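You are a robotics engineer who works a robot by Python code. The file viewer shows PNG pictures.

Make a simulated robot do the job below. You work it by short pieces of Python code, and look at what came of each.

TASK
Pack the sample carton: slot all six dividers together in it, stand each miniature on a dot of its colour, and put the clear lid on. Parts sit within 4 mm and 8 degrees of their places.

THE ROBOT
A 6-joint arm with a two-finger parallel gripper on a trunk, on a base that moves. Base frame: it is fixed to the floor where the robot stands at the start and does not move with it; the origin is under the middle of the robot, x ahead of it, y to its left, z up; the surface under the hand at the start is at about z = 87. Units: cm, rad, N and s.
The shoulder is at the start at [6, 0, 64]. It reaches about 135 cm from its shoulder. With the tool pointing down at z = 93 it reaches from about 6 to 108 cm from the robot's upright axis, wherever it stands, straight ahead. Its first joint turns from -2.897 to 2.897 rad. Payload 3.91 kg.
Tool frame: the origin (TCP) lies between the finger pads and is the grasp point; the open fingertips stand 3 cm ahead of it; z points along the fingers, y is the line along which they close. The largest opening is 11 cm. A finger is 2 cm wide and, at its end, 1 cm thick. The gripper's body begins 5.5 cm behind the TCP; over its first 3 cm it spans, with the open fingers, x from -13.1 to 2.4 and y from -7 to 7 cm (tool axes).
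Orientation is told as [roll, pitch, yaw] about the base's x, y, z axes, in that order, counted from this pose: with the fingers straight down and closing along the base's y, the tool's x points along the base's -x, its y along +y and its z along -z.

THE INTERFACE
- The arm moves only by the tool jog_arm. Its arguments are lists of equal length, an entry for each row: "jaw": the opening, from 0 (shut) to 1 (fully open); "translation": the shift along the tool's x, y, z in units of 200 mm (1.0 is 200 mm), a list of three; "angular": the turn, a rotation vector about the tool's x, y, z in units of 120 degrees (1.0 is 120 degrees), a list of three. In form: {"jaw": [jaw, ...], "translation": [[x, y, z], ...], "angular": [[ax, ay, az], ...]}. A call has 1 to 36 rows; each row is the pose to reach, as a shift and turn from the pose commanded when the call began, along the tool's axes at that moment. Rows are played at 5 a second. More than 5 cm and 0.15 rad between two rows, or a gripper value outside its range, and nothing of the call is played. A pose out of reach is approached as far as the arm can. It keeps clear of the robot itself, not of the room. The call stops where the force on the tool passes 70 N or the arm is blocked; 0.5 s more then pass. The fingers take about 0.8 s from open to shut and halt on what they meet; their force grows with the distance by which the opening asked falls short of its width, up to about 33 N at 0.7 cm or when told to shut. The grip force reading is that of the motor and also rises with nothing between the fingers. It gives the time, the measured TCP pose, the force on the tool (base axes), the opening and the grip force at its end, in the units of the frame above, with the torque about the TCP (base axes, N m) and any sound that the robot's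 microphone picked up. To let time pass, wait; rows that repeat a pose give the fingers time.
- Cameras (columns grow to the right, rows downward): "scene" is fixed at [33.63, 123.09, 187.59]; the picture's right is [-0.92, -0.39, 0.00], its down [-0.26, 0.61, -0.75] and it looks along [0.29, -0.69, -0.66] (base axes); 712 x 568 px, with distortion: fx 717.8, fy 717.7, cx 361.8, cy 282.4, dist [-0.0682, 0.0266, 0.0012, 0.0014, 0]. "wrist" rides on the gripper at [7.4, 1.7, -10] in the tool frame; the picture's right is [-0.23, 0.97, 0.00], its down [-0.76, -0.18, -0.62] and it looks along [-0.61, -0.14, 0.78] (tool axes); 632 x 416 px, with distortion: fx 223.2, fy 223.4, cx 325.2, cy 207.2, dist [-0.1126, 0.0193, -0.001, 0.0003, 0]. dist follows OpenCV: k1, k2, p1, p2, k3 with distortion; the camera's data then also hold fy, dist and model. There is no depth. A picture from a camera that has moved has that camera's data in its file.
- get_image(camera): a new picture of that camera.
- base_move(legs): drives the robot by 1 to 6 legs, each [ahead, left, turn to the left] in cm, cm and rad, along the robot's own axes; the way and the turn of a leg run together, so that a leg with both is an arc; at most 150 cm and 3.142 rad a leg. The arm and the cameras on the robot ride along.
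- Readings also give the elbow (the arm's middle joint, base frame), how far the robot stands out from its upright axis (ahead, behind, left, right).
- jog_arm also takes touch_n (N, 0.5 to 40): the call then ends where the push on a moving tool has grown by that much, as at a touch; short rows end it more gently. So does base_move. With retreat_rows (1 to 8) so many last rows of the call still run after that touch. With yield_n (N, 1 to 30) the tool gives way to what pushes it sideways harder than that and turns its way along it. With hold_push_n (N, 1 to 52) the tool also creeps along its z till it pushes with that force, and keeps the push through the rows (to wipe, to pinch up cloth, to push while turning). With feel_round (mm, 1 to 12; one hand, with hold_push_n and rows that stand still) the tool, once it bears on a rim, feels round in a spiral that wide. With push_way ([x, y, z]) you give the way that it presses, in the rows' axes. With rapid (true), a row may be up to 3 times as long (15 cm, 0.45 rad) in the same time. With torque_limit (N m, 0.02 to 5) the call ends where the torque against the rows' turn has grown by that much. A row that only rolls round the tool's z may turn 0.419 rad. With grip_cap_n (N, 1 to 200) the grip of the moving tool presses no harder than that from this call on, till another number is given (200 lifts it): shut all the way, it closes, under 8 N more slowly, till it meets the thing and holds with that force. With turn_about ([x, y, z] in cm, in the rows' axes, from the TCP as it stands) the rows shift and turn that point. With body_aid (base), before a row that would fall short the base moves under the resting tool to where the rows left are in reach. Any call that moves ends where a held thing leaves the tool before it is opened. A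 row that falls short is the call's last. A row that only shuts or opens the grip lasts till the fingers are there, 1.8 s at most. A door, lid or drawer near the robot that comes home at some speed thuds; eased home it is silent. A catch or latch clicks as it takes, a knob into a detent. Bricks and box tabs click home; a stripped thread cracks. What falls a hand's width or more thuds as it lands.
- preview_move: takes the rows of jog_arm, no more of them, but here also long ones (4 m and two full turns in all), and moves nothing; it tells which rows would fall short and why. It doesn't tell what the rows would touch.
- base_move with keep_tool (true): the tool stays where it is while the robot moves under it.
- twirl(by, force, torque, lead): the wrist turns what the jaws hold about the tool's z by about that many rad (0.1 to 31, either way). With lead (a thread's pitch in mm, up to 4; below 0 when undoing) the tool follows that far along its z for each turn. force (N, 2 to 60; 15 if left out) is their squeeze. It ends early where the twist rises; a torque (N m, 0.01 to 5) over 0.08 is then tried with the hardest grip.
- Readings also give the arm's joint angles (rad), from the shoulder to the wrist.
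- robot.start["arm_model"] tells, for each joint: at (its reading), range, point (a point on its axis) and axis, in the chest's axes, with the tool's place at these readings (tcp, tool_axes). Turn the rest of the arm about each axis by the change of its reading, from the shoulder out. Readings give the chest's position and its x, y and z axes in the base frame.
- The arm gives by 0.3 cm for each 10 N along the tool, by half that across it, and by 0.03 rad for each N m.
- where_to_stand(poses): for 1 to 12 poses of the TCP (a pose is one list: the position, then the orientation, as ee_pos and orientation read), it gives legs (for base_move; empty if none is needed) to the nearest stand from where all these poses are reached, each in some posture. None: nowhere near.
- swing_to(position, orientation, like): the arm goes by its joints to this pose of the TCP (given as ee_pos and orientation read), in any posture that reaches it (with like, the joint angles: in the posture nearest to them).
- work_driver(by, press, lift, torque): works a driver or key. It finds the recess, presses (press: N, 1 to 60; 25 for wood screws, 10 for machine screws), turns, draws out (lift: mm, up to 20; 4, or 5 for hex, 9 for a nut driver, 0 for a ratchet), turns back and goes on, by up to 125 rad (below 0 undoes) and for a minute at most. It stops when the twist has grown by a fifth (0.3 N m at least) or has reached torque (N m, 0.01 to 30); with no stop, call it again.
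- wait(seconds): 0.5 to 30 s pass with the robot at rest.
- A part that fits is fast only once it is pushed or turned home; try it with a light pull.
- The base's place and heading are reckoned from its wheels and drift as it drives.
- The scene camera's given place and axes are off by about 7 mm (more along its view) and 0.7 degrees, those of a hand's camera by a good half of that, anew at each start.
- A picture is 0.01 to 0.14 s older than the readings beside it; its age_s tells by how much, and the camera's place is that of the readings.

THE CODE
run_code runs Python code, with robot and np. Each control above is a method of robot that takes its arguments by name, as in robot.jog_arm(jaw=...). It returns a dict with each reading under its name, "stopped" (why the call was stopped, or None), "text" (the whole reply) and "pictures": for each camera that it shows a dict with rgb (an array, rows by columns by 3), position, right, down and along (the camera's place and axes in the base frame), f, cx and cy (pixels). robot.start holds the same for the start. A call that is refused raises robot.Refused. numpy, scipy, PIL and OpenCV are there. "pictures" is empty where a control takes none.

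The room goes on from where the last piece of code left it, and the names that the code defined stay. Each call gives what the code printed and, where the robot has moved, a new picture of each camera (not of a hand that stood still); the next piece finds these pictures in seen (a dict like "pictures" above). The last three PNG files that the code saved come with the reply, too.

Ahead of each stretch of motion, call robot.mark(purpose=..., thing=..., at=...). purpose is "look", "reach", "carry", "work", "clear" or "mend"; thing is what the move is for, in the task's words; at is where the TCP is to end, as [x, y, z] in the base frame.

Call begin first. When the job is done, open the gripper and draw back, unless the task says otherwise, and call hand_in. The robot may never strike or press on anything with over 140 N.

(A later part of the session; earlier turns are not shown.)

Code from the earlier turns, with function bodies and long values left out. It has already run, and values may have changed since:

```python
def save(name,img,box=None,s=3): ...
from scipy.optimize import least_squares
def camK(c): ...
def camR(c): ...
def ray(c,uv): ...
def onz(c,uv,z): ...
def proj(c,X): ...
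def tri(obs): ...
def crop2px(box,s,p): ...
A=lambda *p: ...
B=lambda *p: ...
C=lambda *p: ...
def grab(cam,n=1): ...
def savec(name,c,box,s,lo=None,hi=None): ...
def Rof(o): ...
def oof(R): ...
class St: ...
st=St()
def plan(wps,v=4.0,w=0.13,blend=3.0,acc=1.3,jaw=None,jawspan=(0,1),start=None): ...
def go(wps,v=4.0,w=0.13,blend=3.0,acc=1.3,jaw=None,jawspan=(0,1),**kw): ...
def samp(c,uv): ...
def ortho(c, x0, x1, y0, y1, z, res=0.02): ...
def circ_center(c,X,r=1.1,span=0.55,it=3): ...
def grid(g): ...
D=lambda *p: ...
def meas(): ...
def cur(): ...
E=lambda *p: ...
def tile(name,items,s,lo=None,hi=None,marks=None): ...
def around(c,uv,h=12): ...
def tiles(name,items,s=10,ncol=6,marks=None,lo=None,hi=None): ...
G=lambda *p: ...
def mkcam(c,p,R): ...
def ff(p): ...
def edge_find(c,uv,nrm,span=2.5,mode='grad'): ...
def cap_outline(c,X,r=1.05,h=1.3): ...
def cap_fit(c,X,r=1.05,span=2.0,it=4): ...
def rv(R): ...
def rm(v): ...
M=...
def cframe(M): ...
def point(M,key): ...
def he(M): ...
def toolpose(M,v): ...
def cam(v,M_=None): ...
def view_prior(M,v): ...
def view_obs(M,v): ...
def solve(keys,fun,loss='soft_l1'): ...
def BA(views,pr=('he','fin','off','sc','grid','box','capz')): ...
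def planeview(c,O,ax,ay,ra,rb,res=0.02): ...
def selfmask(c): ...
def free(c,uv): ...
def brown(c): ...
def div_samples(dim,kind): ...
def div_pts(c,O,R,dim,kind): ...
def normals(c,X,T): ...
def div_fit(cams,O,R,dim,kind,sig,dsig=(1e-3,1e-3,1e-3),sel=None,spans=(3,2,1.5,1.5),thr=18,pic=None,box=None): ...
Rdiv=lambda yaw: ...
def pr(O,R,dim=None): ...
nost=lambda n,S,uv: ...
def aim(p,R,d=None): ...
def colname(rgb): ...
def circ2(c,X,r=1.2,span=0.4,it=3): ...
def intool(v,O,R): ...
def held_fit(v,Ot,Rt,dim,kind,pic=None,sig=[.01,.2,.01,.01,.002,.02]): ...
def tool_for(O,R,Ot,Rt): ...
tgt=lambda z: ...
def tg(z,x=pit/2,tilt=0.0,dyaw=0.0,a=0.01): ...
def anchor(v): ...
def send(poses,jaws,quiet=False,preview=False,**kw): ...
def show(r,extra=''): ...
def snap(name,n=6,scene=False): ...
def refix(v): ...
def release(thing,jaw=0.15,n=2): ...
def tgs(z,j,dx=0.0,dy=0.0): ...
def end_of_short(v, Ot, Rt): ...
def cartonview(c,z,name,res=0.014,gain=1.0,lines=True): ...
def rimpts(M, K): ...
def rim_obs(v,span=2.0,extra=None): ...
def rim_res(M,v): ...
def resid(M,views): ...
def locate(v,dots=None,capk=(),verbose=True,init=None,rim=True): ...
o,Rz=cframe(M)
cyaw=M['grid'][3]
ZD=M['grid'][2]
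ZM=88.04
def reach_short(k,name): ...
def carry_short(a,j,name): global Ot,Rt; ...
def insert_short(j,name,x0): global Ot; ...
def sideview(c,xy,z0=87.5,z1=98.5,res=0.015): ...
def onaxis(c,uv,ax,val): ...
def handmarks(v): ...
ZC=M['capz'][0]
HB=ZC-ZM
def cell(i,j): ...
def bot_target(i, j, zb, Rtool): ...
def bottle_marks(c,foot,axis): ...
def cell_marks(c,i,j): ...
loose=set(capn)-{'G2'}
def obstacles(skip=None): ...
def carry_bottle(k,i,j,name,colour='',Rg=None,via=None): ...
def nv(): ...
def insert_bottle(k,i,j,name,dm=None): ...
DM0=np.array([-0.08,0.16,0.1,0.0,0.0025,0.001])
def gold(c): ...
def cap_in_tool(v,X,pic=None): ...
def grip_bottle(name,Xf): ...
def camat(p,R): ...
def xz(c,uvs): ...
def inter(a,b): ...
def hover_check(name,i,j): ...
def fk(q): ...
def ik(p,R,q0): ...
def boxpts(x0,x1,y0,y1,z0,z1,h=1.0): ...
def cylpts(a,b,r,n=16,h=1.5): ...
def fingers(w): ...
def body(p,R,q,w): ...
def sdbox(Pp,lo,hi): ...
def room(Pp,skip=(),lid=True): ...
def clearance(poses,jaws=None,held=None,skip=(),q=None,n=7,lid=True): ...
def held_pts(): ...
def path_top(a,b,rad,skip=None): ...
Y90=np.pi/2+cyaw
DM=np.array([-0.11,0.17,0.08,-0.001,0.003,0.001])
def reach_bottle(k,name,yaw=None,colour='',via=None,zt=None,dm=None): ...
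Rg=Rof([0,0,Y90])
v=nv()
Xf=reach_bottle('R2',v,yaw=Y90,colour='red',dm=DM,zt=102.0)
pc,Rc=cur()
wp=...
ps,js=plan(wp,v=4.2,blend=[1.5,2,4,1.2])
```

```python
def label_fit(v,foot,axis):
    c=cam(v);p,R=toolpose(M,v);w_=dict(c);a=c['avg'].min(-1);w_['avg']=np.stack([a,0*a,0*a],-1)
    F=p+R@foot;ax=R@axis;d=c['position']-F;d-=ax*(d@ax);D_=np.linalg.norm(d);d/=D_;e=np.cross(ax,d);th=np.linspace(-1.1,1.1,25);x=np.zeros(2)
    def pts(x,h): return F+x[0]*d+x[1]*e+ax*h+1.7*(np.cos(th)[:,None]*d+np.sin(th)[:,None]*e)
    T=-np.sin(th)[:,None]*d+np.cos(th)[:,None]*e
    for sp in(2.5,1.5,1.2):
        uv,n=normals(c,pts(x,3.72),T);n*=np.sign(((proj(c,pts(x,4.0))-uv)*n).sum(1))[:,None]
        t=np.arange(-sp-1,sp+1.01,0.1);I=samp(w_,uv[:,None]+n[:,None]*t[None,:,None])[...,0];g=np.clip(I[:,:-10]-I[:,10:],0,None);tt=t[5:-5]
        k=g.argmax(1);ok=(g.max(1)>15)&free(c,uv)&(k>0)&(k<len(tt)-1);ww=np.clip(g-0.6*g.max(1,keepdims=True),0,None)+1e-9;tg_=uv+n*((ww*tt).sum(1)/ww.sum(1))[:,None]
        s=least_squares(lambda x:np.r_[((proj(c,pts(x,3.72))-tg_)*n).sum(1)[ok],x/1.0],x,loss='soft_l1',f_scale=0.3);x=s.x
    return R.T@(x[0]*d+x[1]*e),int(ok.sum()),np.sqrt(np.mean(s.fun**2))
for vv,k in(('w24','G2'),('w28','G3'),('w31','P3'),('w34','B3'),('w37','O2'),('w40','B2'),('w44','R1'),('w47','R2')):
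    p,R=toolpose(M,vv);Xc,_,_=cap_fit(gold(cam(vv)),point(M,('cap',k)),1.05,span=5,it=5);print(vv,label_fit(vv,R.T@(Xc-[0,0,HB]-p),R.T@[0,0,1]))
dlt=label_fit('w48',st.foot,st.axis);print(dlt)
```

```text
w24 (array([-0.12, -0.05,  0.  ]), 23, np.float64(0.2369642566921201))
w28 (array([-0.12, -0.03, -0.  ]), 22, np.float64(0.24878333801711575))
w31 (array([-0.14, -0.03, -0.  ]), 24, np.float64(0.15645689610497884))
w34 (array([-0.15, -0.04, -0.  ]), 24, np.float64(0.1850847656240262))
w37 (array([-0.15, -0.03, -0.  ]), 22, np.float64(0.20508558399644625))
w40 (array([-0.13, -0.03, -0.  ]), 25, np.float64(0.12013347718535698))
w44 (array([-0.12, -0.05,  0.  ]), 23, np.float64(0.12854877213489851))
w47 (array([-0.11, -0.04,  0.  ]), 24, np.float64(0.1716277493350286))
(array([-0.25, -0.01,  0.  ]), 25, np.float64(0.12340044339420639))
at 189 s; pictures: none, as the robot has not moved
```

```python
LB=np.array([-0.13,-0.04,0])
st.foot=st.foot+dlt[0]-LB
def hover_check(name,i,j,lab=True):
    c=snap(name);c=locate(name,dots=[])
    if lab:
        d_,n_,e_=label_fit(name,st.foot,st.axis);print('label',(d_-LB).round(2),n_,round(e_,2))
        if n_>=15 and e_<0.5: st.foot=st.foot+d_-LB
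    p,R=toolpose(M,name);f=Rz.T@(p+R@st.foot-cell(i,j));print('foot in cell',f,'axis',(R@st.axis).round(3).tolist())
    u=proj(c,p+R@(st.foot+4*st.axis)).astype(int);b=(u[0]-65,max(u[1]-65,0),u[0]+65,max(u[1]-65,0)+140)
    tile('b.png',[(c,b),(c,b)],5,marks=[np.vstack([bottle_marks(c,p+R@st.foot,R@st.axis),cell_marks(c,i,j)]),[]])
    return f
def carry_bottle(k,i,j,name,colour='',Rg=None,dm=None):
    Rg=Rof([0,0,cyaw]) if Rg is None else Rg;st.Rg=Rg;loose.discard(k);pc,Rc=cur();st.d=(DM0 if dm is None else dm).copy()
    zb=path_top(pc,cell(i,j),2.2)+1.4;tp=bot_target(i,j,zb,Rg)
    robot.mark(purpose='carry',thing=colour+' miniature',at=bot_target(i,j,ZD,Rg)[0].tolist())
    ps,js=plan([(np.r_[pc[:2],tp[0][2]],Rc),aim(*tp),aim(*bot_target(i,j,95.2,Rg))],v=4.0,w=0.135,blend=[2.0,1.2])
    clearance(ps,js,held=held_pts(),n=6);r=send(ps,js)
    return hover_check(name,i,j)
insert_bottle('R2',1,4,nv(),dm=DM)
release('red miniature',0.255)
v=nv();Xf=reach_bottle('G1',v,yaw=Y90,colour='green',dm=DM);VL3=v;grip_bottle(v,Xf)
carry_bottle('G1',0,3,nv(),'green',Rg,DM)
```

```text
t 193.2 pos [64.27, 30.97, 100.07] ori [0.001, -0.004, 1.595] F [0.3, -0.1, -0.6] T [0.01, -0.01, 0.0] w 2.0 gf 19.0 stop stopped in row 17: the force on the tool changed by as much as was asked; the commanded po 
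seated: foot in cell [-0.01 -0.05  0.15] d [-0.078, 0.085, 0.091, 0.003, 0.003, -0.005]
t 194.1 pos [64.22, 30.95, 100.08] ori [0.0, 0.0, 1.603] F [-0.3, 0.3, 0.2] T [0.01, 0.0, -0.01] w 2.8 gf 0.0 stop  
   mean force [0.0, 0.48, -0.18]
ik err 0.0 max dq 0.06 q end [-0.03  0.16  0.    1.54  0.    1.44 -1.57] [(('fingers', 'R2'), (0.2, 0)), (('fingers', 'R1'), (0.5, 0)), (('fingers', 'B2'), (1.4, 5)), (('fingers', 'P3'), (1.5, 3))]
t 197.4 pos [74.65, 1.92, 98.94] ori [-0.002, 0.0, 1.598] F [-0.2, -0.2, 0.4] T [0.0, -0.03, -0.06] w 3.72 gf 0.0 stop  
cap [74.8   2.4  97.64] r 1.017 e 0.24 in tool [-0.29 -0.07  1.29]
t 198.5 pos [74.82, 2.36, 98.83] ori [-0.002, 0.005, 1.595] F [0.8, -1.3, 1.3] T [-0.11, -0.07, -0.01] w 2.02 gf 19.8 stop  
   mean force [-0.27, -1.39, 1.18]
ik err 0.0 max dq 0.08 q end [-0.46  0.02  0.    1.58 -0.    1.54 -1.14] [(('held', 'carton'), (0.3, 13)), (('held', 'G3'), (0.6, 13)), (('held', 'table'), (0.8, 0)), (('held', 'P3'), (1.3, 9)), (('held', 'O2'), (1.3, 8)), (('held', 'B3'), (1.4, 7))]
t 202.6 pos [60.29, 26.74, 106.26] ori [0.0, 0.004, 1.595] F [0.3, -0.3, -1.1] T [-0.04, 0.0, -0.02] w 2.02 gf 19.4 stop  
w51 obs [] rms None rim 38 0.25 
  d [-0.048, 0.1081, 0.1283, -0.0053, 0.0031, -0.0004] sd [0.018, 0.079, 0.026] tool [60.341, 26.891, 106.136] [0.0002, 0.0043, 1.5966]
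label [-0.14  0.02  0.  ] 25 0.21
foot in cell [0.04 0.03 6.16] axis [0.002, 0.005, 1.0]
at 203 s; pictures: scene, wrist, b.png
```

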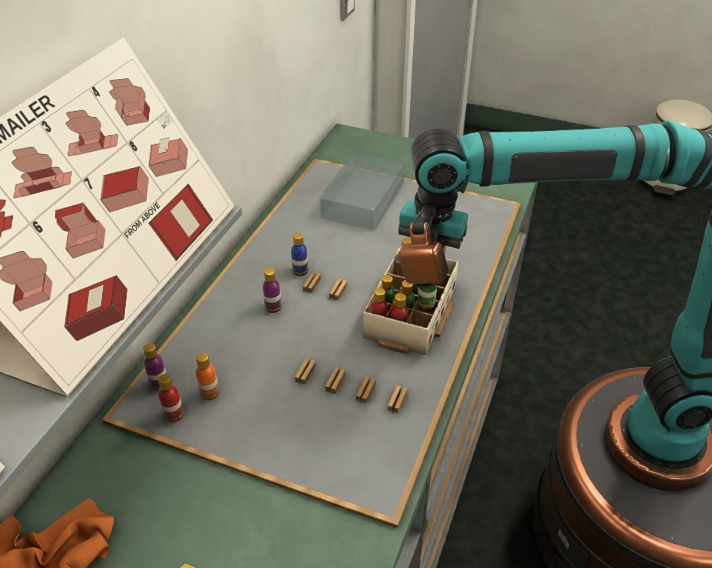

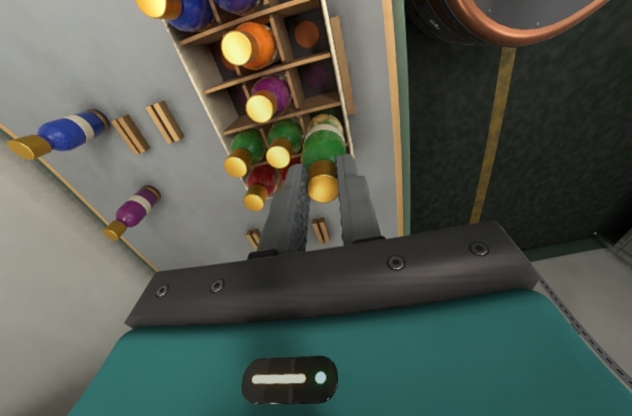

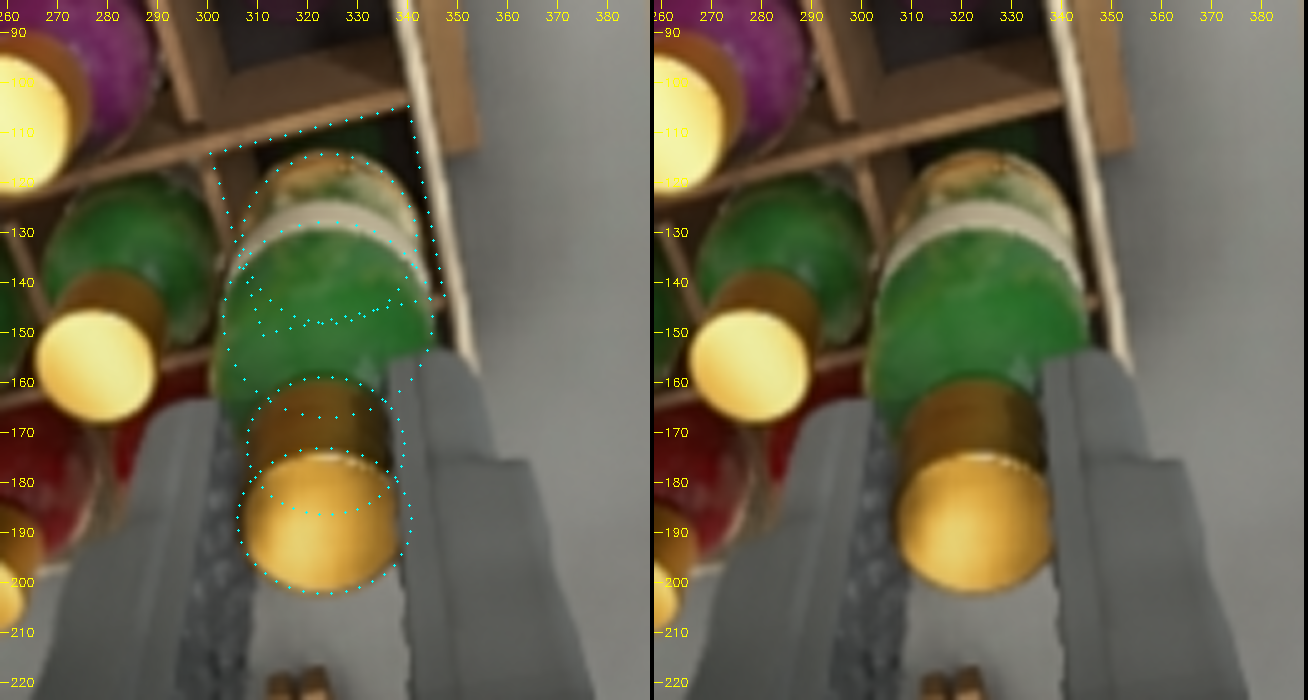

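```python
def grip_bottle(name,Xf):
    p,R=toolpose(M,name);q=R.T@(Xf-p);pc,Rc=cur()
    assert abs(q[0])<0.45 and abs(q[1])<0.6
    r=send([(pc+Rc@[0,q[1],0],Rc)]*3,[0.24,0.135,0.135])
    st.axis=R.T@[0,0,1];st.foot=np.array([q[0],0,q[2]])-HB*st.axis
    assert 1.7<r['gripper_width']<2.3 and r['grasp_force']>8
DM=np.array([-0.08,0.11,0.09,0.0,0.003,-0.001])
insert_bottle('G1',0,3,nv(),dm=DM)
release('green miniature',0.255)
v=nv();Xf=reach_bottle('O1',v,yaw=Y90,colour='orange',dm=DM);grip_bottle(v,Xf)
carry_bottle('O1',2,1,nv(),'orange',Rg,DM)
```

```text
t 206.3 pos [60.41, 26.73, 100.05] ori [0.0, 0.004, 1.595] F [-0.9, -0.1, -0.2] T [0.0, 0.0, -0.01] w 2.02 gf 19.1 stop stopped in row 16: the force on the tool changed by as much as was asked; the commanded po 
seated: foot in cell [ 0.08 -0.11  0.13] d [0.024, 0.056, 0.091, -0.008, 0.004, -0.002]
t 207.2 pos [60.34, 26.59, 100.19] ori [0.001, -0.005, 1.597] F [0.2, -0.6, -1.2] T [-0.01, 0.01, -0.01] w 2.76 gf 0.1 stop  
   mean force [0.07, 0.01, -0.14]
ik err 0.0 max dq 0.06 q end [-0.09  0.04  0.    1.68 -0.    1.42 -1.51] [(('fingers', 'G1'), (0.2, 0)), (('fingers', 'G3'), (0.5, 0)), (('fingers', 'B3'), (1.4, 4)), (('fingers', 'P3'), (1.5, 2))]
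t 210.2 pos [67.42, 5.66, 98.95] ori [-0.001, -0.001, 1.598] F [-1.0, 0.2, 1.2] T [0.03, 0.01, 0.0] w 3.7 gf 0.0 stop  
cap [67.48  5.85 97.64] r 1.043 e 0.32 in tool [-0.14 -0.08  1.27]
t 211.6 pos [67.49, 5.82, 98.82] ori [-0.001, -0.001, 1.598] F [-0.3, -0.3, 0.4] T [0.03, -0.02, 0.0] w 1.99 gf 19.0 stop  
   mean force [0.35, 0.14, 0.31]
ik err 0.0 max dq 0.08 q end [-0.29  0.1   0.    1.48 -0.    1.56 -1.31] [(('held', 'carton'), (0.3, 9)), (('held', 'B2'), (0.6, 9)), (('held', 'table'), (0.8, 0)), (('held', 'O2'), (0.8, 8)), (('held', 'B3'), (1.9, 5)), (('held', 'P3'), (2.6, 8))]
t 214.2 pos [68.7, 18.81, 106.04] ori [-0.001, 0.0, 1.598] F [-1.4, -0.3, -1.3] T [0.02, -0.01, 0.03] w 1.99 gf 19.6 stop  
w54 obs [] rms None rim 53 0.27 
  d [-0.1185, 0.2254, -0.0326, -0.0023, 0.0015, -0.0012] sd [0.019, 0.018, 0.026] tool [68.654, 18.95, 105.947] [-0.0014, 0.0023, 1.5978]
label [ 0.11 -0.    0.  ] 23 0.12
foot in cell [-0.02 -0.02  5.99] axis [-0.0, 0.001, 1.0]
at 214 s; pictures: scene, wrist, b.png
```

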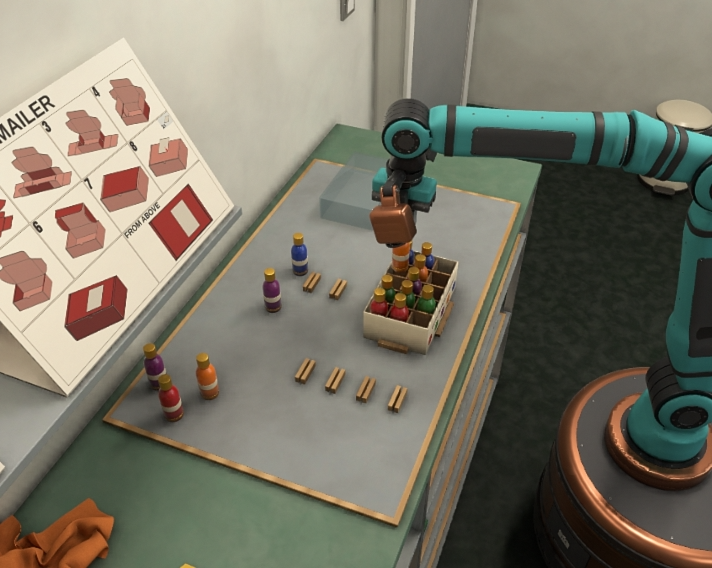

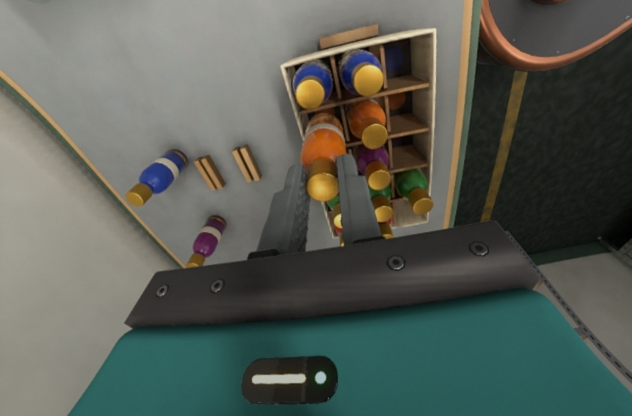

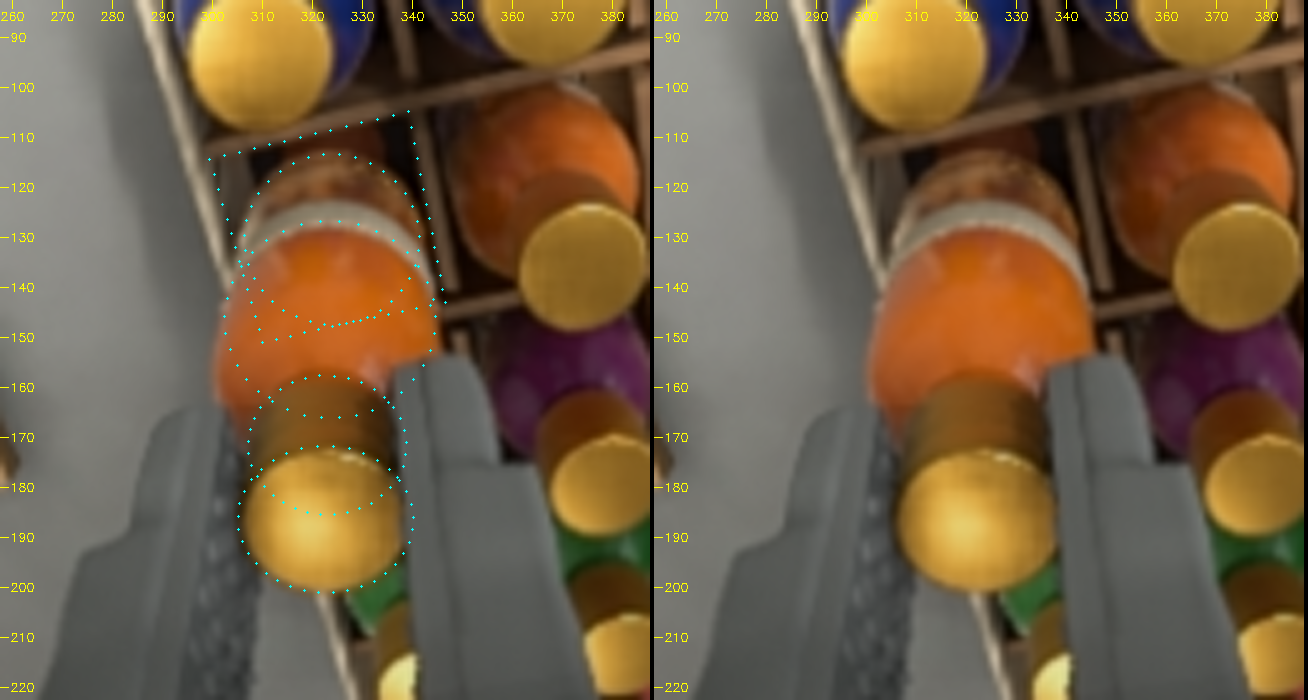

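```python
insert_bottle('O1',2,1,nv(),dm=DM)
release('orange miniature',0.255)
DM0=np.array([-0.08,0.12,0.09,0.0,0.003,0.001])
v=nv();Xf=reach_bottle('B1',v,yaw=0.8,colour='blue');grip_bottle(v,Xf)
carry_bottle('B1',0,0,nv(),'blue')
```

```text
t 218.2 pos [68.72, 19.01, 100.19] ori [0.0, 0.0, 1.598] F [-0.2, -0.1, -1.3] T [0.02, 0.02, -0.01] w 1.99 gf 19.2 stop stopped in row 17: the force on the tool changed by as much as was asked; the commanded po 
seated: foot in cell [0.02 0.07 0.09] d [-0.098, 0.297, 0.091, -0.005, 0.002, -0.001]
t 218.9 pos [68.65, 18.97, 99.96] ori [0.0, 0.0, 1.598] F [0.8, -0.7, 0.0] T [-0.03, -0.01, 0.02] w 2.79 gf 0.1 stop  
   mean force [0.3, -0.01, -0.16]
ik err 0.0 max dq 0.13 q end [-0.24  0.5   0.    1.06 -0.    1.58 -0.56] [(('fingers', 'O1'), (0.2, 0)), (('fingers', 'O2'), (0.8, 0)), (('fingers', 'B2'), (2.1, 0)), (('fingers', 'B3'), (2.4, 0))]
t 221.4 pos [90.64, 20.71, 98.92] ori [0.002, -0.004, 0.803] F [-0.3, -0.2, 0.3] T [0.02, 0.0, 0.01] w 3.77 gf 0.1 stop  
cap [90.67 20.76 97.64] r 1.015 e 0.18 in tool [-0.06  0.02  1.27]
t 223.3 pos [90.63, 20.76, 98.87] ori [0.003, -0.001, 0.802] F [-0.4, -1.0, -0.1] T [0.03, 0.02, 0.0] w 1.98 gf 20.4 stop  
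   mean force [-0.05, -0.19, 0.15]
ik err 0.0 max dq 0.14 q end [-0.26 -0.05  0.    1.65 -0.    1.54  0.23] [(('held', 'carton'), (0.3, 13)), (('held', 'B3'), (0.6, 13)), (('held', 'table'), (0.9, 0)), (('held', 'stands'), (1.1, 0)), (('held', 'B2'), (1.3, 9)), (('held', 'O1'), (1.5, 9))]
t 226.8 pos [60.58, 14.5, 106.13] ori [0.001, -0.003, 0.03] F [0.5, 0.0, -0.7] T [0.03, 0.0, -0.01] w 1.98 gf 19.8 stop  
w57 obs [] rms None rim 46 0.2 
  d [-0.0536, 0.0666, 0.0974, -0.0008, 0.0007, 0.0035] sd [0.018, 0.028, 0.031] tool [60.585, 14.623, 106.081] [-0.0008, -0.0023, 0.0297]
label [ 0.03 -0.02  0.  ] 24 0.18
foot in cell [ 0.02 -0.09  6.12] axis [0.001, 0.003, 1.0]
at 227 s; pictures: scene, wrist, b.png
```

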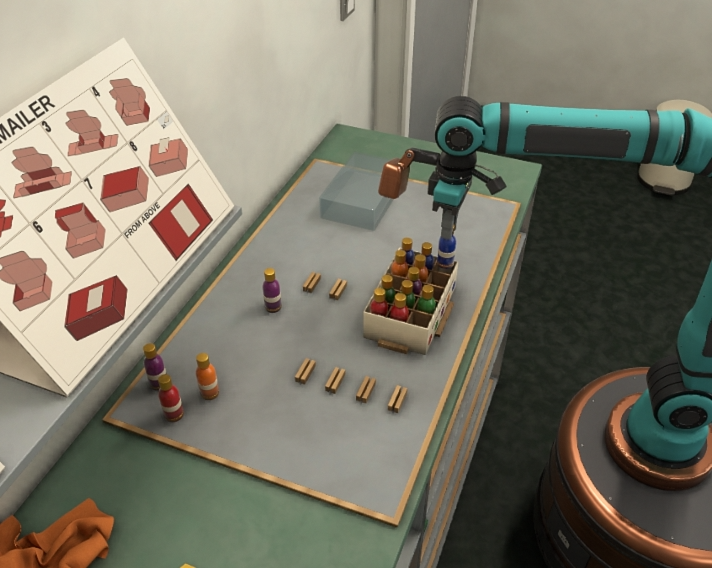

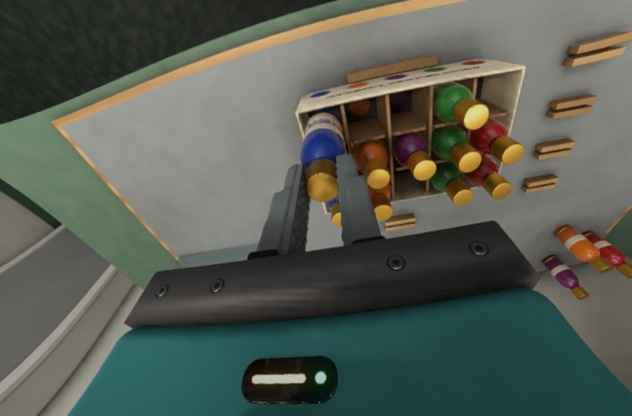

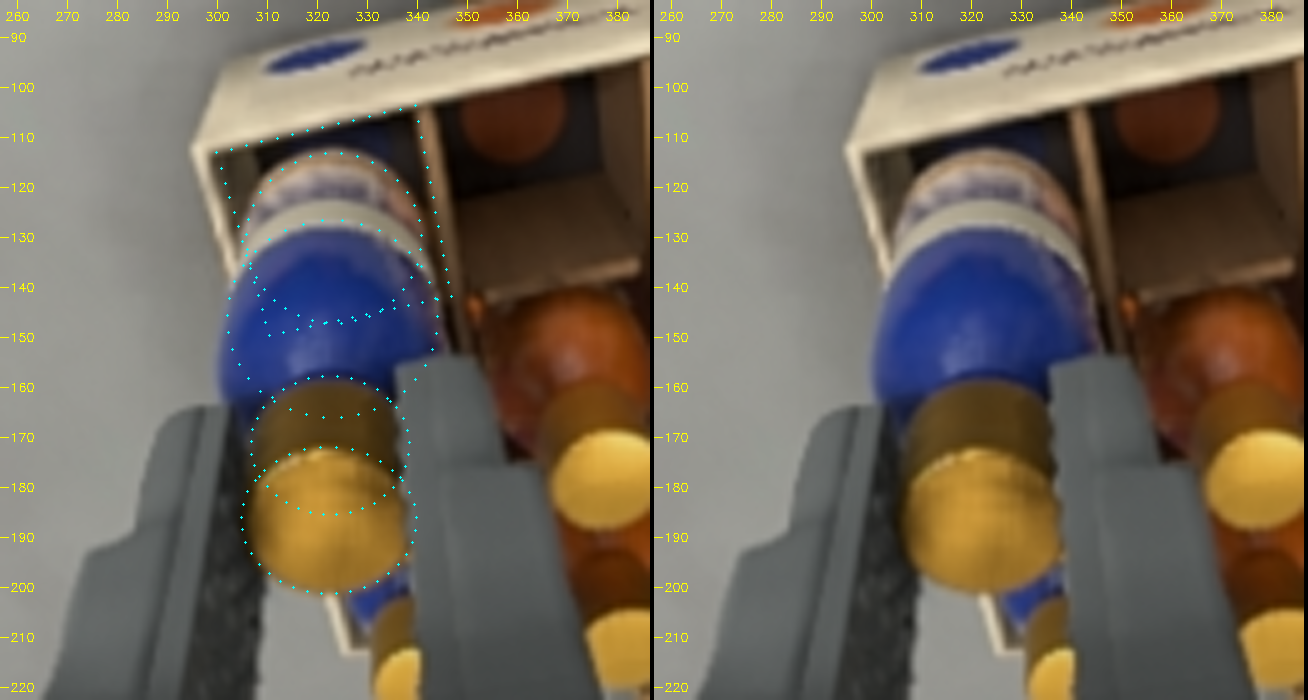

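```python
def clearance(poses,jaws=None,held=None,skip=(),q=None,n=7,lid=True,strict=True):
    q=np.array(st.r['joint angles']) if q is None else q;worst={};emax=0;dq=0
    for m,(p,R) in enumerate(poses):
        q2,e=ik(np.array(p),R,q);emax=max(emax,e);dq=max(dq,np.abs(q2-q).max()) if m else 0;q=q2
        b=body(np.array(p),R,q,11*(st.jaw if jaws is None else jaws[m]))
        if held is not None: b['held']=p+held@R.T
        for part,Pp in b.items():
            for ob,d in room(Pp,skip,lid).items():
                k=(part,ob);x=float(d.min())
                if k not in worst or x<worst[k][0]: worst[k]=(round(x,1),m)
    room_=min((v[0],k) for k,v in worst.items() if k[1] in('shelf','wall'))
    print('rows',len(poses),'ik err',round(emax,2),'max dq',round(dq,2),'q end',q.round(2),'room',room_,sorted(worst.items(),key=lambda kv:kv[1][0])[:n])
    if strict: assert emax<0.3 and room_[0]>1.5 and min(v[0] for v in worst.values())>-0.01
    return q
insert_bottle('B1',0,0,nv())
release('blue miniature',0.255)
v=nv();Xf=reach_bottle('P1',v,colour='purple');grip_bottle(v,Xf)
carry_bottle('P1',2,2,nv(),'purple')
```

```text
t 231.0 pos [60.56, 14.64, 100.12] ori [-0.003, -0.001, 0.022] F [0.2, 0.6, 2.1] T [0.0, 0.01, -0.01] w 1.98 gf 19.1 stop stopped in row 17: the force on the tool changed by as much as was asked; the commanded po 
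seated: foot in cell [-0.03 -0.08  0.02] d [-0.097, 0.024, 0.091, -0.002, 0.001, -0.003]
t 232.2 pos [60.57, 14.65, 100.1] ori [-0.003, 0.001, 0.022] F [0.3, -0.5, -0.3] T [0.01, -0.02, 0.04] w 2.78 gf 0.1 stop  
   mean force [0.04, 0.15, 0.02]
rows 13 ik err 0.0 max dq 0.14 q end [-0.37  0.58  0.    0.92 -0.    1.64  0.34] room (4.2, ('copper', 'wall')) [(('fingers', 'B1'), (0.3, 0)), (('fingers', 'O1'), (1.5, 4)), (('fingers', 'B3'), (1.6, 2)), (('fingers', 'O2'), (1.6, 2))]
t 235.6 pos [90.76, 32.94, 98.83] ori [0.003, -0.006, 0.029] F [1.5, 0.4, 0.2] T [0.0, 0.01, -0.02] w 3.72 gf 0.2 stop  
cap [90.75 33.05 97.64] r 1.007 e 0.19 in tool [0.01 0.05 1.24]
t 237.3 pos [90.72, 32.96, 98.64] ori [-0.001, 0.0, 0.029] F [0.2, 1.2, -0.5] T [0.01, -0.02, 0.02] w 2.01 gf 19.1 stop  
   mean force [-0.08, 0.17, 0.0]
rows 13 ik err 0.0 max dq 0.18 q end [-0.35  0.12  0.    1.46 -0.    1.56  0.32] room (4.2, ('copper', 'wall')) [(('held', 'carton'), (0.3, 12)), (('held', 'O1'), (0.6, 12)), (('held', 'table'), (0.8, 0)), (('held', 'G2'), (0.8, 11)), (('held', 'P3'), (0.8, 11)), (('held', 'O2'), (2.4, 11))]
t 240.7 pos [68.47, 23.06, 105.97] ori [-0.001, 0.0, 0.029] F [0.0, 0.3, -0.5] T [0.0, -0.01, 0.0] w 2.01 gf 19.6 stop  
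w60 obs [] rms None rim 30 0.11 
  d [-0.1303, 0.1263, 0.0269, -0.0006, 0.0016, 0.0021] sd [0.019, 0.024, 0.029] tool [68.55, 23.112, 105.979] [-0.0006, -0.0014, 0.0283]
label [-0.02  0.    0.  ] 24 0.17
foot in cell [-0.02  0.    6.04] axis [0.002, 0.004, 1.0]
at 241 s; pictures: scene, wrist, b.png
```

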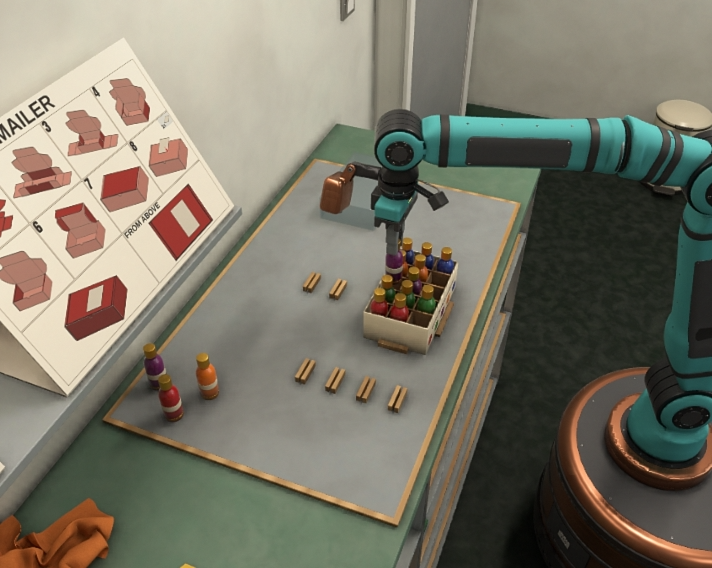

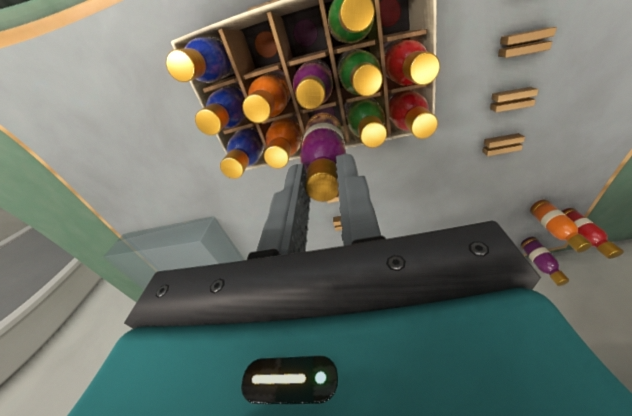

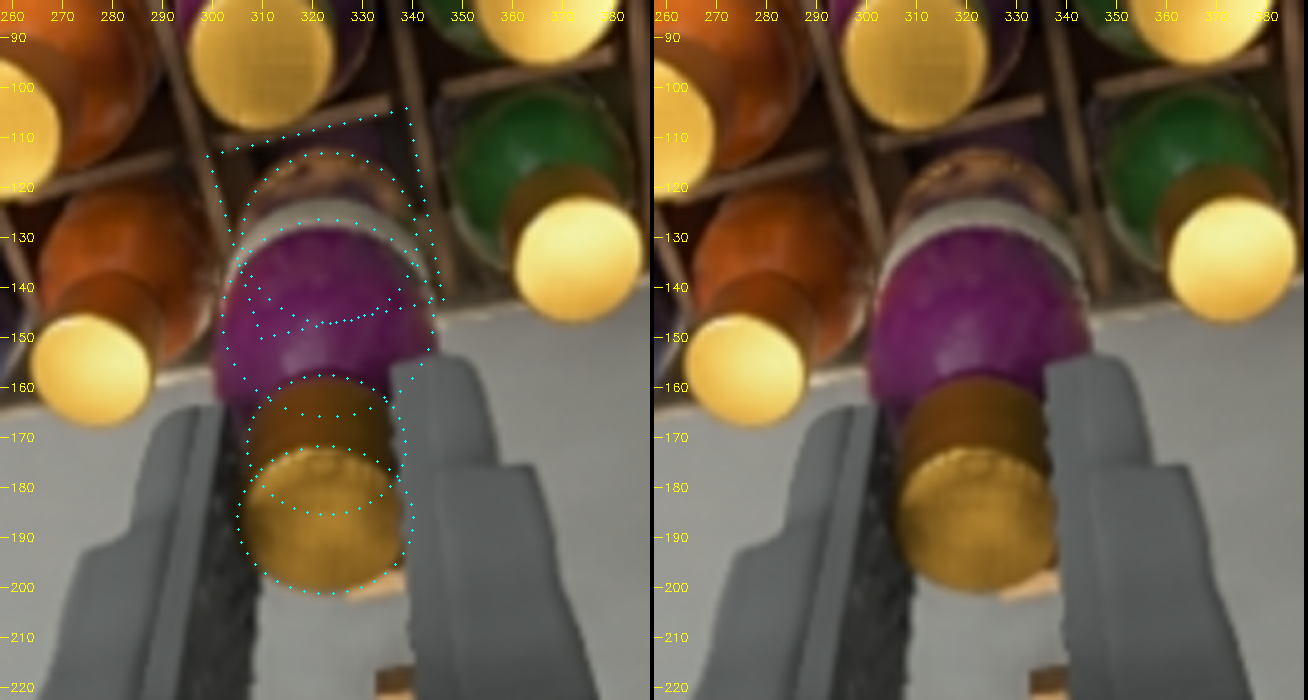

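```python
insert_bottle('P1',2,2,nv())
def tilt_pose(k,th,ps,dz=0,back=0,depth=1.9):
    R=Rof([0,-th,ps]);cc=np.r_[M['cap',k],ZC-0.8];return cc-(depth+back)*R[:,2]+[0,0,dz],R
for k,skip in(('O3',('O3',)),('R3',('O3','R3')),('P2',('O3','R3','P2'))):
    for th in(0.6,0.7,0.8,0.9,1.0):
        row=[]
        for ps in(0.03,0.3,0.55):
            p,R=tilt_pose(k,th,ps,1.5);q,e=ik(p,R,[-0.55,0.7,0,0.8,0,1.0,0.3]);b=body(p,R,q,3.7)
            w=min((round(float(d.min()),1),part,ob) for part,Pp in b.items() for ob,d in room(Pp,skip).items() if ob in('shelf','wall'))
            p,R=tilt_pose(k,th,ps,0);b=body(p,R,q,3.7)
            w2=min((round(float(d.min()),1),part,ob) for part,Pp in b.items() for ob,d in room(Pp,skip).items() if ob not in('shelf','wall'))
            row.append((ps,round(e,1),w,w2[0],w2[2]))
        print(k,th,row)
```

```text
t 244.7 pos [68.45, 22.99, 100.01] ori [-0.001, 0.0, 0.029] F [-0.9, 0.0, -0.7] T [0.0, 0.0, -0.01] w 2.01 gf 19.3 stop stopped in row 17: the force on the tool changed by as much as was asked; the commanded po 
seated: foot in cell [-0.03 -0.07  0.1 ] d [-0.13, 0.06, 0.091, -0.001, 0.003, 0.003]
O3 0.6 [(0.03, np.float64(0.0), (1.8, 'copper', 'shelf'), 2.9, 'R3'), (0.3, np.float64(0.0), (1.8, 'copper', 'shelf'), 3.1, 'R3'), (0.55, np.float64(0.0), (1.4, 'wrist', 'shelf'), 3.6, 'R3')]
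O3 0.7 [(0.03, np.float64(0.0), (2.0, 'copper', 'shelf'), 3.0, 'R3'), (0.3, np.float64(0.0), (2.0, 'copper', 'shelf'), 3.2, 'R3'), (0.55, np.float64(0.0), (2.0, 'copper', 'shelf'), 3.6, 'R3')]
O3 0.8 [(0.03, np.float64(0.0), (2.2, 'copper', 'shelf'), 3.0, 'R3'), (0.3, np.float64(0.0), (2.2, 'copper', 'shelf'), 3.2, 'R3'), (0.55, np.float64(0.0), (2.2, 'copper', 'shelf'), 3.7, 'R3')]
O3 0.9 [(0.03, np.float64(0.0), (2.4, 'copper', 'shelf'), 3.0, 'R3'), (0.3, np.float64(0.0), (2.4, 'copper', 'shelf'), 3.3, 'R3'), (0.55, np.float64(0.0), (2.4, 'copper', 'shelf'), 3.7, 'R3')]
O3 1.0 [(0.03, np.float64(0.0), (2.8, 'copper', 'shelf'), 3.0, 'R3'), (0.3, np.float64(0.0), (2.7, 'copper', 'shelf'), 3.4, 'R3'), (0.55, np.float64(0.0), (2.7, 'copper', 'shelf'), 3.8, 'R3')]
R3 0.6 [(0.03, np.float64(0.0), (0.1, 'wrist', 'shelf'), 4.0, 'P2'), (0.3, np.float64(0.0), (-0.6, 'wrist', 'shelf'), 3.7, 'P2'), (0.55, np.float64(0.0), (-1.1, 'wrist', 'shelf'), 3.6, 'P2')]
R3 0.7 [(0.03, np.float64(0.0), (1.7, 'wrist', 'shelf'), 4.1, 'P2'), (0.3, np.float64(0.0), (1.3, 'wrist', 'shelf'), 3.7, 'P2'), (0.55, np.float64(0.0), (0.5, 'wrist', 'shelf'), 3.7, 'P2')]
R3 0.8 [(0.03, np.float64(0.0), (2.2, 'copper', 'shelf'), 4.1, 'P2'), (0.3, np.float64(0.0), (2.2, 'copper', 'shelf'), 3.8, 'P2'), (0.55, np.float64(0.0), (2.2, 'copper', 'shelf'), 3.7, 'P2')]
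R3 0.9 [(0.03, np.float64(0.0), (2.4, 'copper', 'shelf'), 4.2, 'P2'), (0.3, np.float64(0.0), (2.4, 'copper', 'shelf'), 3.8, 'P2'), (0.55, np.float64(0.0), (2.4, 'copper', 'shelf'), 3.7, 'P2')]
R3 1.0 [(0.03, np.float64(0.0), (2.7, 'copper', 'shelf'), 4.3, 'P2'), (0.3, np.float64(0.0), (2.7, 'copper', 'shelf'), 3.9, 'P2'), (0.55, np.float64(0.0), (2.7, 'copper', 'shelf'), 3.7, 'P2')]
P2 0.6 [(0.03, np.float64(0.0), (-2.8, 'wrist', 'shelf'), 3.1, 'carton'), (0.3, np.float64(0.0), (-2.3, 'wrist', 'shelf'), 5.9, 'carton'), (0.55, np.float64(0.0), (-1.5, 'wrist', 'shelf'), 5.8, 'G1')]
P2 0.7 [(0.03, np.float64(0.0), (-1.4, 'wrist', 'shelf'), 7.3, 'table'), (0.3, np.float64(0.0), (-1.1, 'wrist', 'shelf'), 7.3, 'table'), (0.55, np.float64(0.0), (-0.1, 'wrist', 'shelf'), 7.3, 'table')]
P2 0.8 [(0.03, np.float64(0.0), (0.1, 'wrist', 'shelf'), 7.3, 'table'), (0.3, np.float64(0.0), (0.2, 'wrist', 'shelf'), 7.3, 'table'), (0.55, np.float64(0.0), (1.4, 'wrist', 'shelf'), 7.3, 'table')]
P2 0.9 [(0.03, np.float64(0.0), (1.7, 'wrist', 'shelf'), 7.3, 'table'), (0.3, np.float64(0.0), (1.8, 'wrist', 'shelf'), 7.3, 'table'), (0.55, np.float64(0.0), (2.4, 'copper', 'shelf'), 7.3, 'table')]
P2 1.0 [(0.03, np.float64(0.0), (2.7, 'copper', 'shelf'), 6.7, 'table'), (0.3, np.float64(0.0), (2.7, 'copper', 'shelf'), 6.7, 'table'), (0.55, np.float64(0.0), (2.7, 'copper', 'shelf'), 6.7, 'table')]
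at 245 s; pictures: scene, wrist
```

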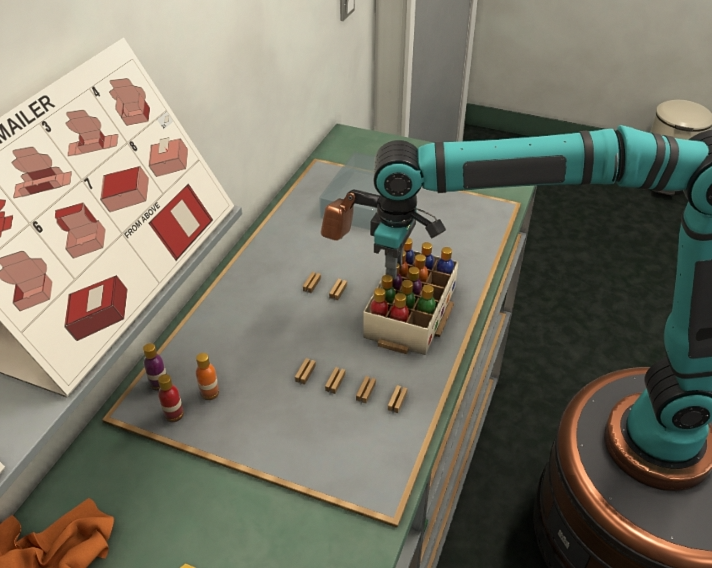

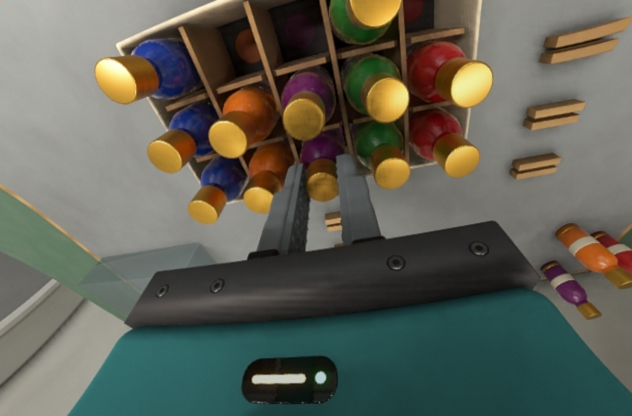

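```python
TH=1.0;PS=0.15
def tilt_pose(k,th=TH,ps=PS,dz=0,dx=0,depth=1.9):
    R=Rof([0,-th,ps]);cc=np.r_[M['cap',k],ZC-0.68];return cc-depth*R[:,2]+[0,0,dz]+dx*np.array([np.cos(ps),np.sin(ps),0]),R
def plan_reach_tilt(k,first):
    g,R=tilt_pose(k);st.d=DM0.copy()
    pre=tilt_pose(k,dz=3.0,dx=(75-g[0])/np.cos(PS));pre2=tilt_pose(k,dz=0.6,dx=-5)
    return plan(first+[aim(*pre),aim(*pre2),aim(g,R)],v=4.2,w=0.135,blend=[1.2]+[4]*(len(first)-1)+[6,2],jaw=0.34,jawspan=(0.2,0.6))
release('purple miniature',0.255)
p,R=cur()
ps,js=plan_reach_tilt('O3',[(np.r_[p[:2],104],R),([72,42,105],[0,-0.65,0.1])])
clearance(ps,js,skip=('O3',));send(ps,js,preview=True)
robot.mark(purpose='reach',thing='orange miniature',at=tilt_pose('O3')[0].tolist())
r=send(ps,js)
v=nv();c=snap(v,scene=True);c=locate(v,dots=[],rim=False)
tile('a.png',[(c,(230,0,420,260))],5,marks=[bottle_marks(c,np.r_[M['cap','O3'],ZM],np.array([0,0,1.]))])
```

```text
t 245.5 pos [68.49, 22.95, 99.98] ori [-0.001, 0.0, 0.029] F [0.6, 0.3, 0.6] T [0.01, 0.02, 0.02] w 2.78 gf 0.1 stop  
   mean force [0.52, -0.07, -0.38]
rows 15 ik err 0.0 max dq 0.16 q end [-0.69  0.47  0.    1.29 -0.84  0.62  1.05] room (4.2, ('copper', 'shelf')) [(('fingers', 'P1'), (0.3, 0)), (('fingers', 'O1'), (0.5, 0)), (('fingers', 'G2'), (0.7, 0)), (('fingers', 'P3'), (2.4, 0)), (('fingers', 'R1'), (2.5, 3)), (('fingers', 'O2'), (2.6, 0)), (('fingers', 'G3'), (2.7, 0))]
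every row is in reach
t 249.2 pos [88.89, 57.0, 97.84] ori [-0.003, -1.002, 0.149] F [-0.7, -0.3, 0.7] T [0.04, -0.02, -0.01] w 3.72 gf 0.0 stop  
w62 obs [] rms None rim 0 None 
  d [-0.1751, 0.1435, 0.0345, -0.002, 0.0024, -0.0026] sd [0.09, 0.073, 0.067] tool [88.99, 57.222, 97.931] [-0.0039, -1.0003, 0.1496]
at 249 s; pictures: scene, wrist, a.png
```

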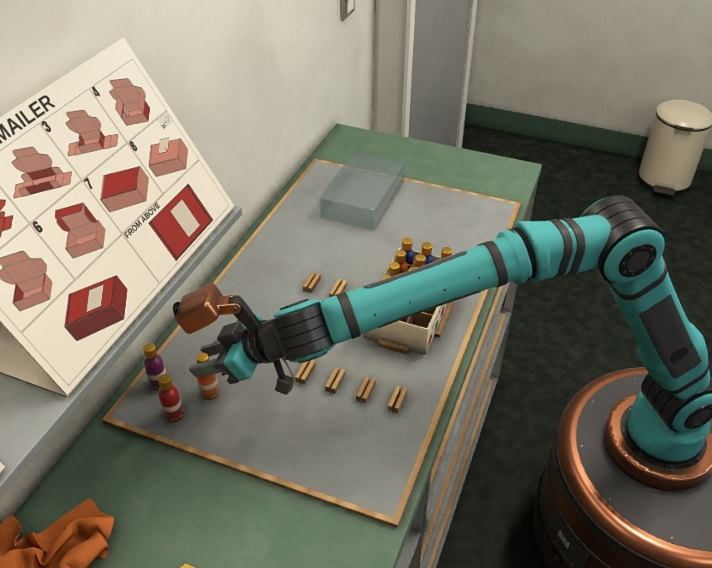

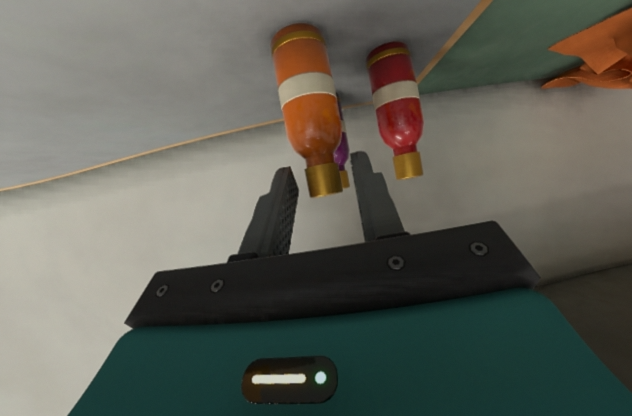

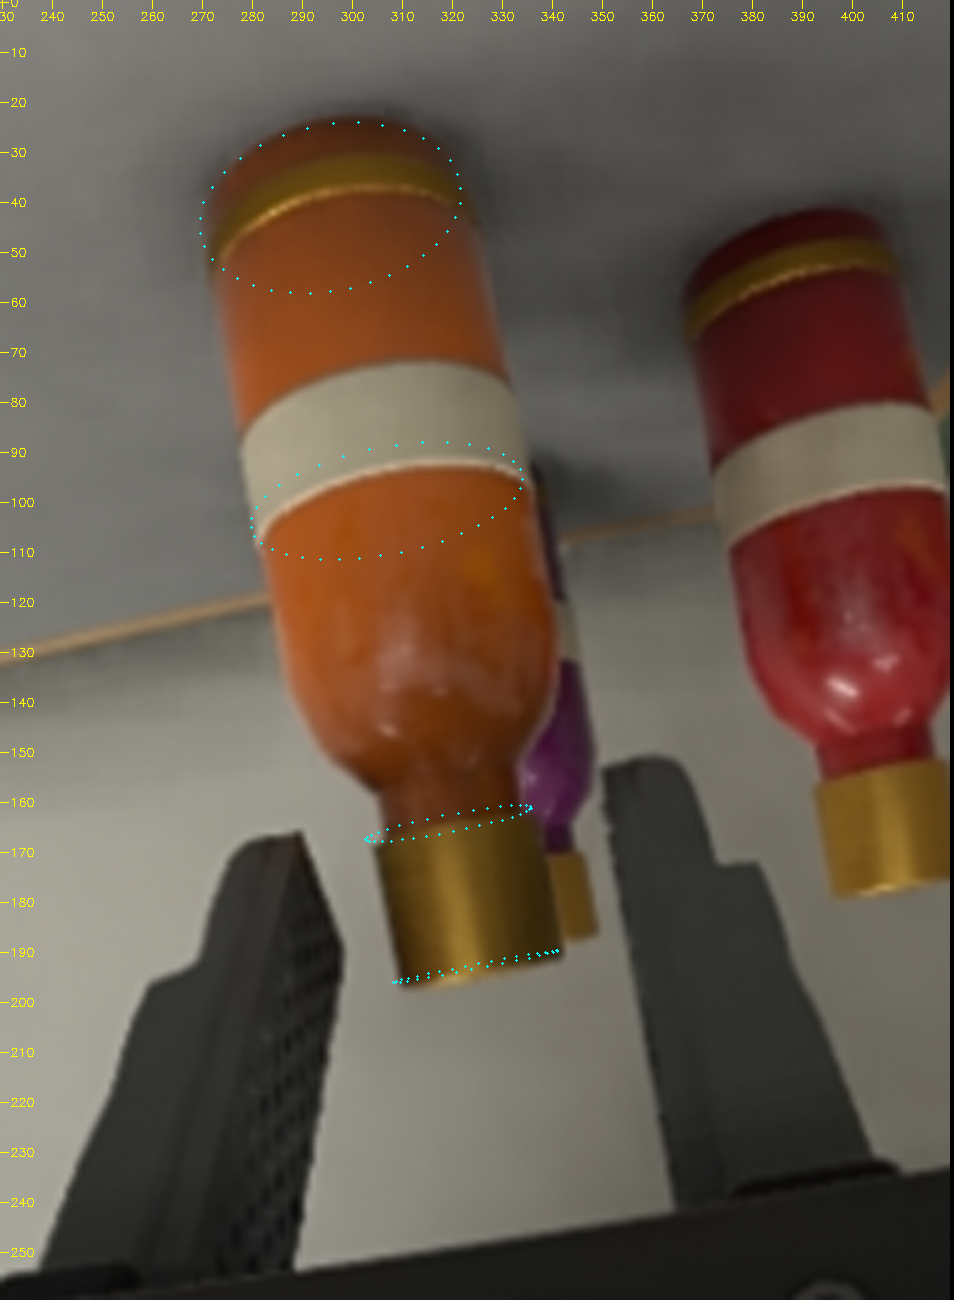

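```python
def bot_pts(c,F,ax,rb=1.66,lab=(2.7,4.05)):
    d=c['position']-F;hc=d@ax;d=d-ax*hc;D_=np.linalg.norm(d);d/=D_;e=np.cross(ax,d);X=[];T=[];K=[]
    for h,rr,kk in [(h,rb,0) for h in(1.2,1.6,2.0,2.4,4.4,4.7,5.0,5.3)]+[(h,1.05,1) for h in(8.1,8.5,8.9,9.3)]:
        a=np.arccos(rr/D_)
        for s in(-1,1): X.append(F+ax*h+rr*(np.cos(a)*d+s*np.sin(a)*e));T.append(ax);K.append(kk)
    for h,rr,kk,side in((0.0,rb,2,1),(HB,1.0,3,1 if hc<HB else -1),(lab[0],rb+0.03,4,1),(lab[1],rb+0.03,5,1)):
        for t in np.linspace(-0.9,0.9,9): X.append(F+ax*h+rr*(side*np.cos(t)*d+np.sin(t)*e));T.append(-side*np.sin(t)*d+np.cos(t)*e);K.append(kk)
    return np.array(X),np.array(T),np.array(K)
LAB=np.array([2.7,4.05])
def bot_fit(v,foot,axis,sig=(.3,.3,.3,.003,.003),lsig=0.001,use=(0,1,2,3,4,5),pic=None,spans=(4,2.5,1.5,1.5)):
    c=cam(v);p,R=toolpose(M,v);F0=p+R@foot;a0=R@axis;x=np.zeros(7);S=np.r_[sig,lsig,lsig]
    def un(x):
        a=rm([x[3],x[4],0])@a0;return F0+x[:3]+8.7*(a0-a),a,1.66,LAB+x[5:]
    for sp in spans:
        X,T,K=bot_pts(c,*un(x));uv,n=normals(c,X,T);off,sg=edge_find(c,uv,n,sp);ok=free(c,uv)&(sg>14)&np.isin(K,use);tg_=uv+n*off[:,None]
        s=least_squares(lambda x:np.r_[((proj(c,bot_pts(c,*un(x))[0])-tg_)*n).sum(1)[ok]/0.4,x/S],x,loss='cauchy',x_scale=S);x=s.x
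    F,a,_,lab=un(x);sd=np.sqrt(np.diag(np.linalg.pinv(s.jac.T@s.jac)))
    print('bottle',F.round(2),'shift',x.round(3).tolist(),'sd',sd[:5].round(3).tolist(),'n',ok.sum(),'med',np.median(np.abs(s.fun[:ok.sum()])).round(2))
    if pic: tile(pic,[(c,(230,0,420,230))],5,marks=[proj(c,bot_pts(c,F,a,1.66,lab)[0])[ok]])
    return R.T@(F-p),R.T@a,lab
p,R=toolpose(M,v)
bot_fit(v,R.T@(np.r_[M['cap','R3'],ZM]-p),R.T@[0,0,1],lsig=0.2)
ft,axs,lab=bot_fit(v,R.T@(np.r_[M['cap','O3'],ZM]-p),R.T@[0,0,1],lsig=0.2,pic='a.png');print(lab,'cap centre in tool',ft+8.7*axs)
```

```text
bottle [93.74 64.17 88.1 ] shift [-0.188, 0.086, 0.064, 0.0, 0.001, 0.183, 0.044] sd [0.046, 0.022, 0.02, 0.003, 0.003] n 60 med 0.44
bottle [90.5  57.52 88.11] shift [-0.163, 0.082, 0.071, 0.0, -0.0, 0.196, 0.032] sd [0.03, 0.01, 0.01, 0.002, 0.003] n 60 med 0.45
[2.9  4.08] cap centre in tool [0.11 0.08 1.9 ]
at 249 s; pictures: a.png
```

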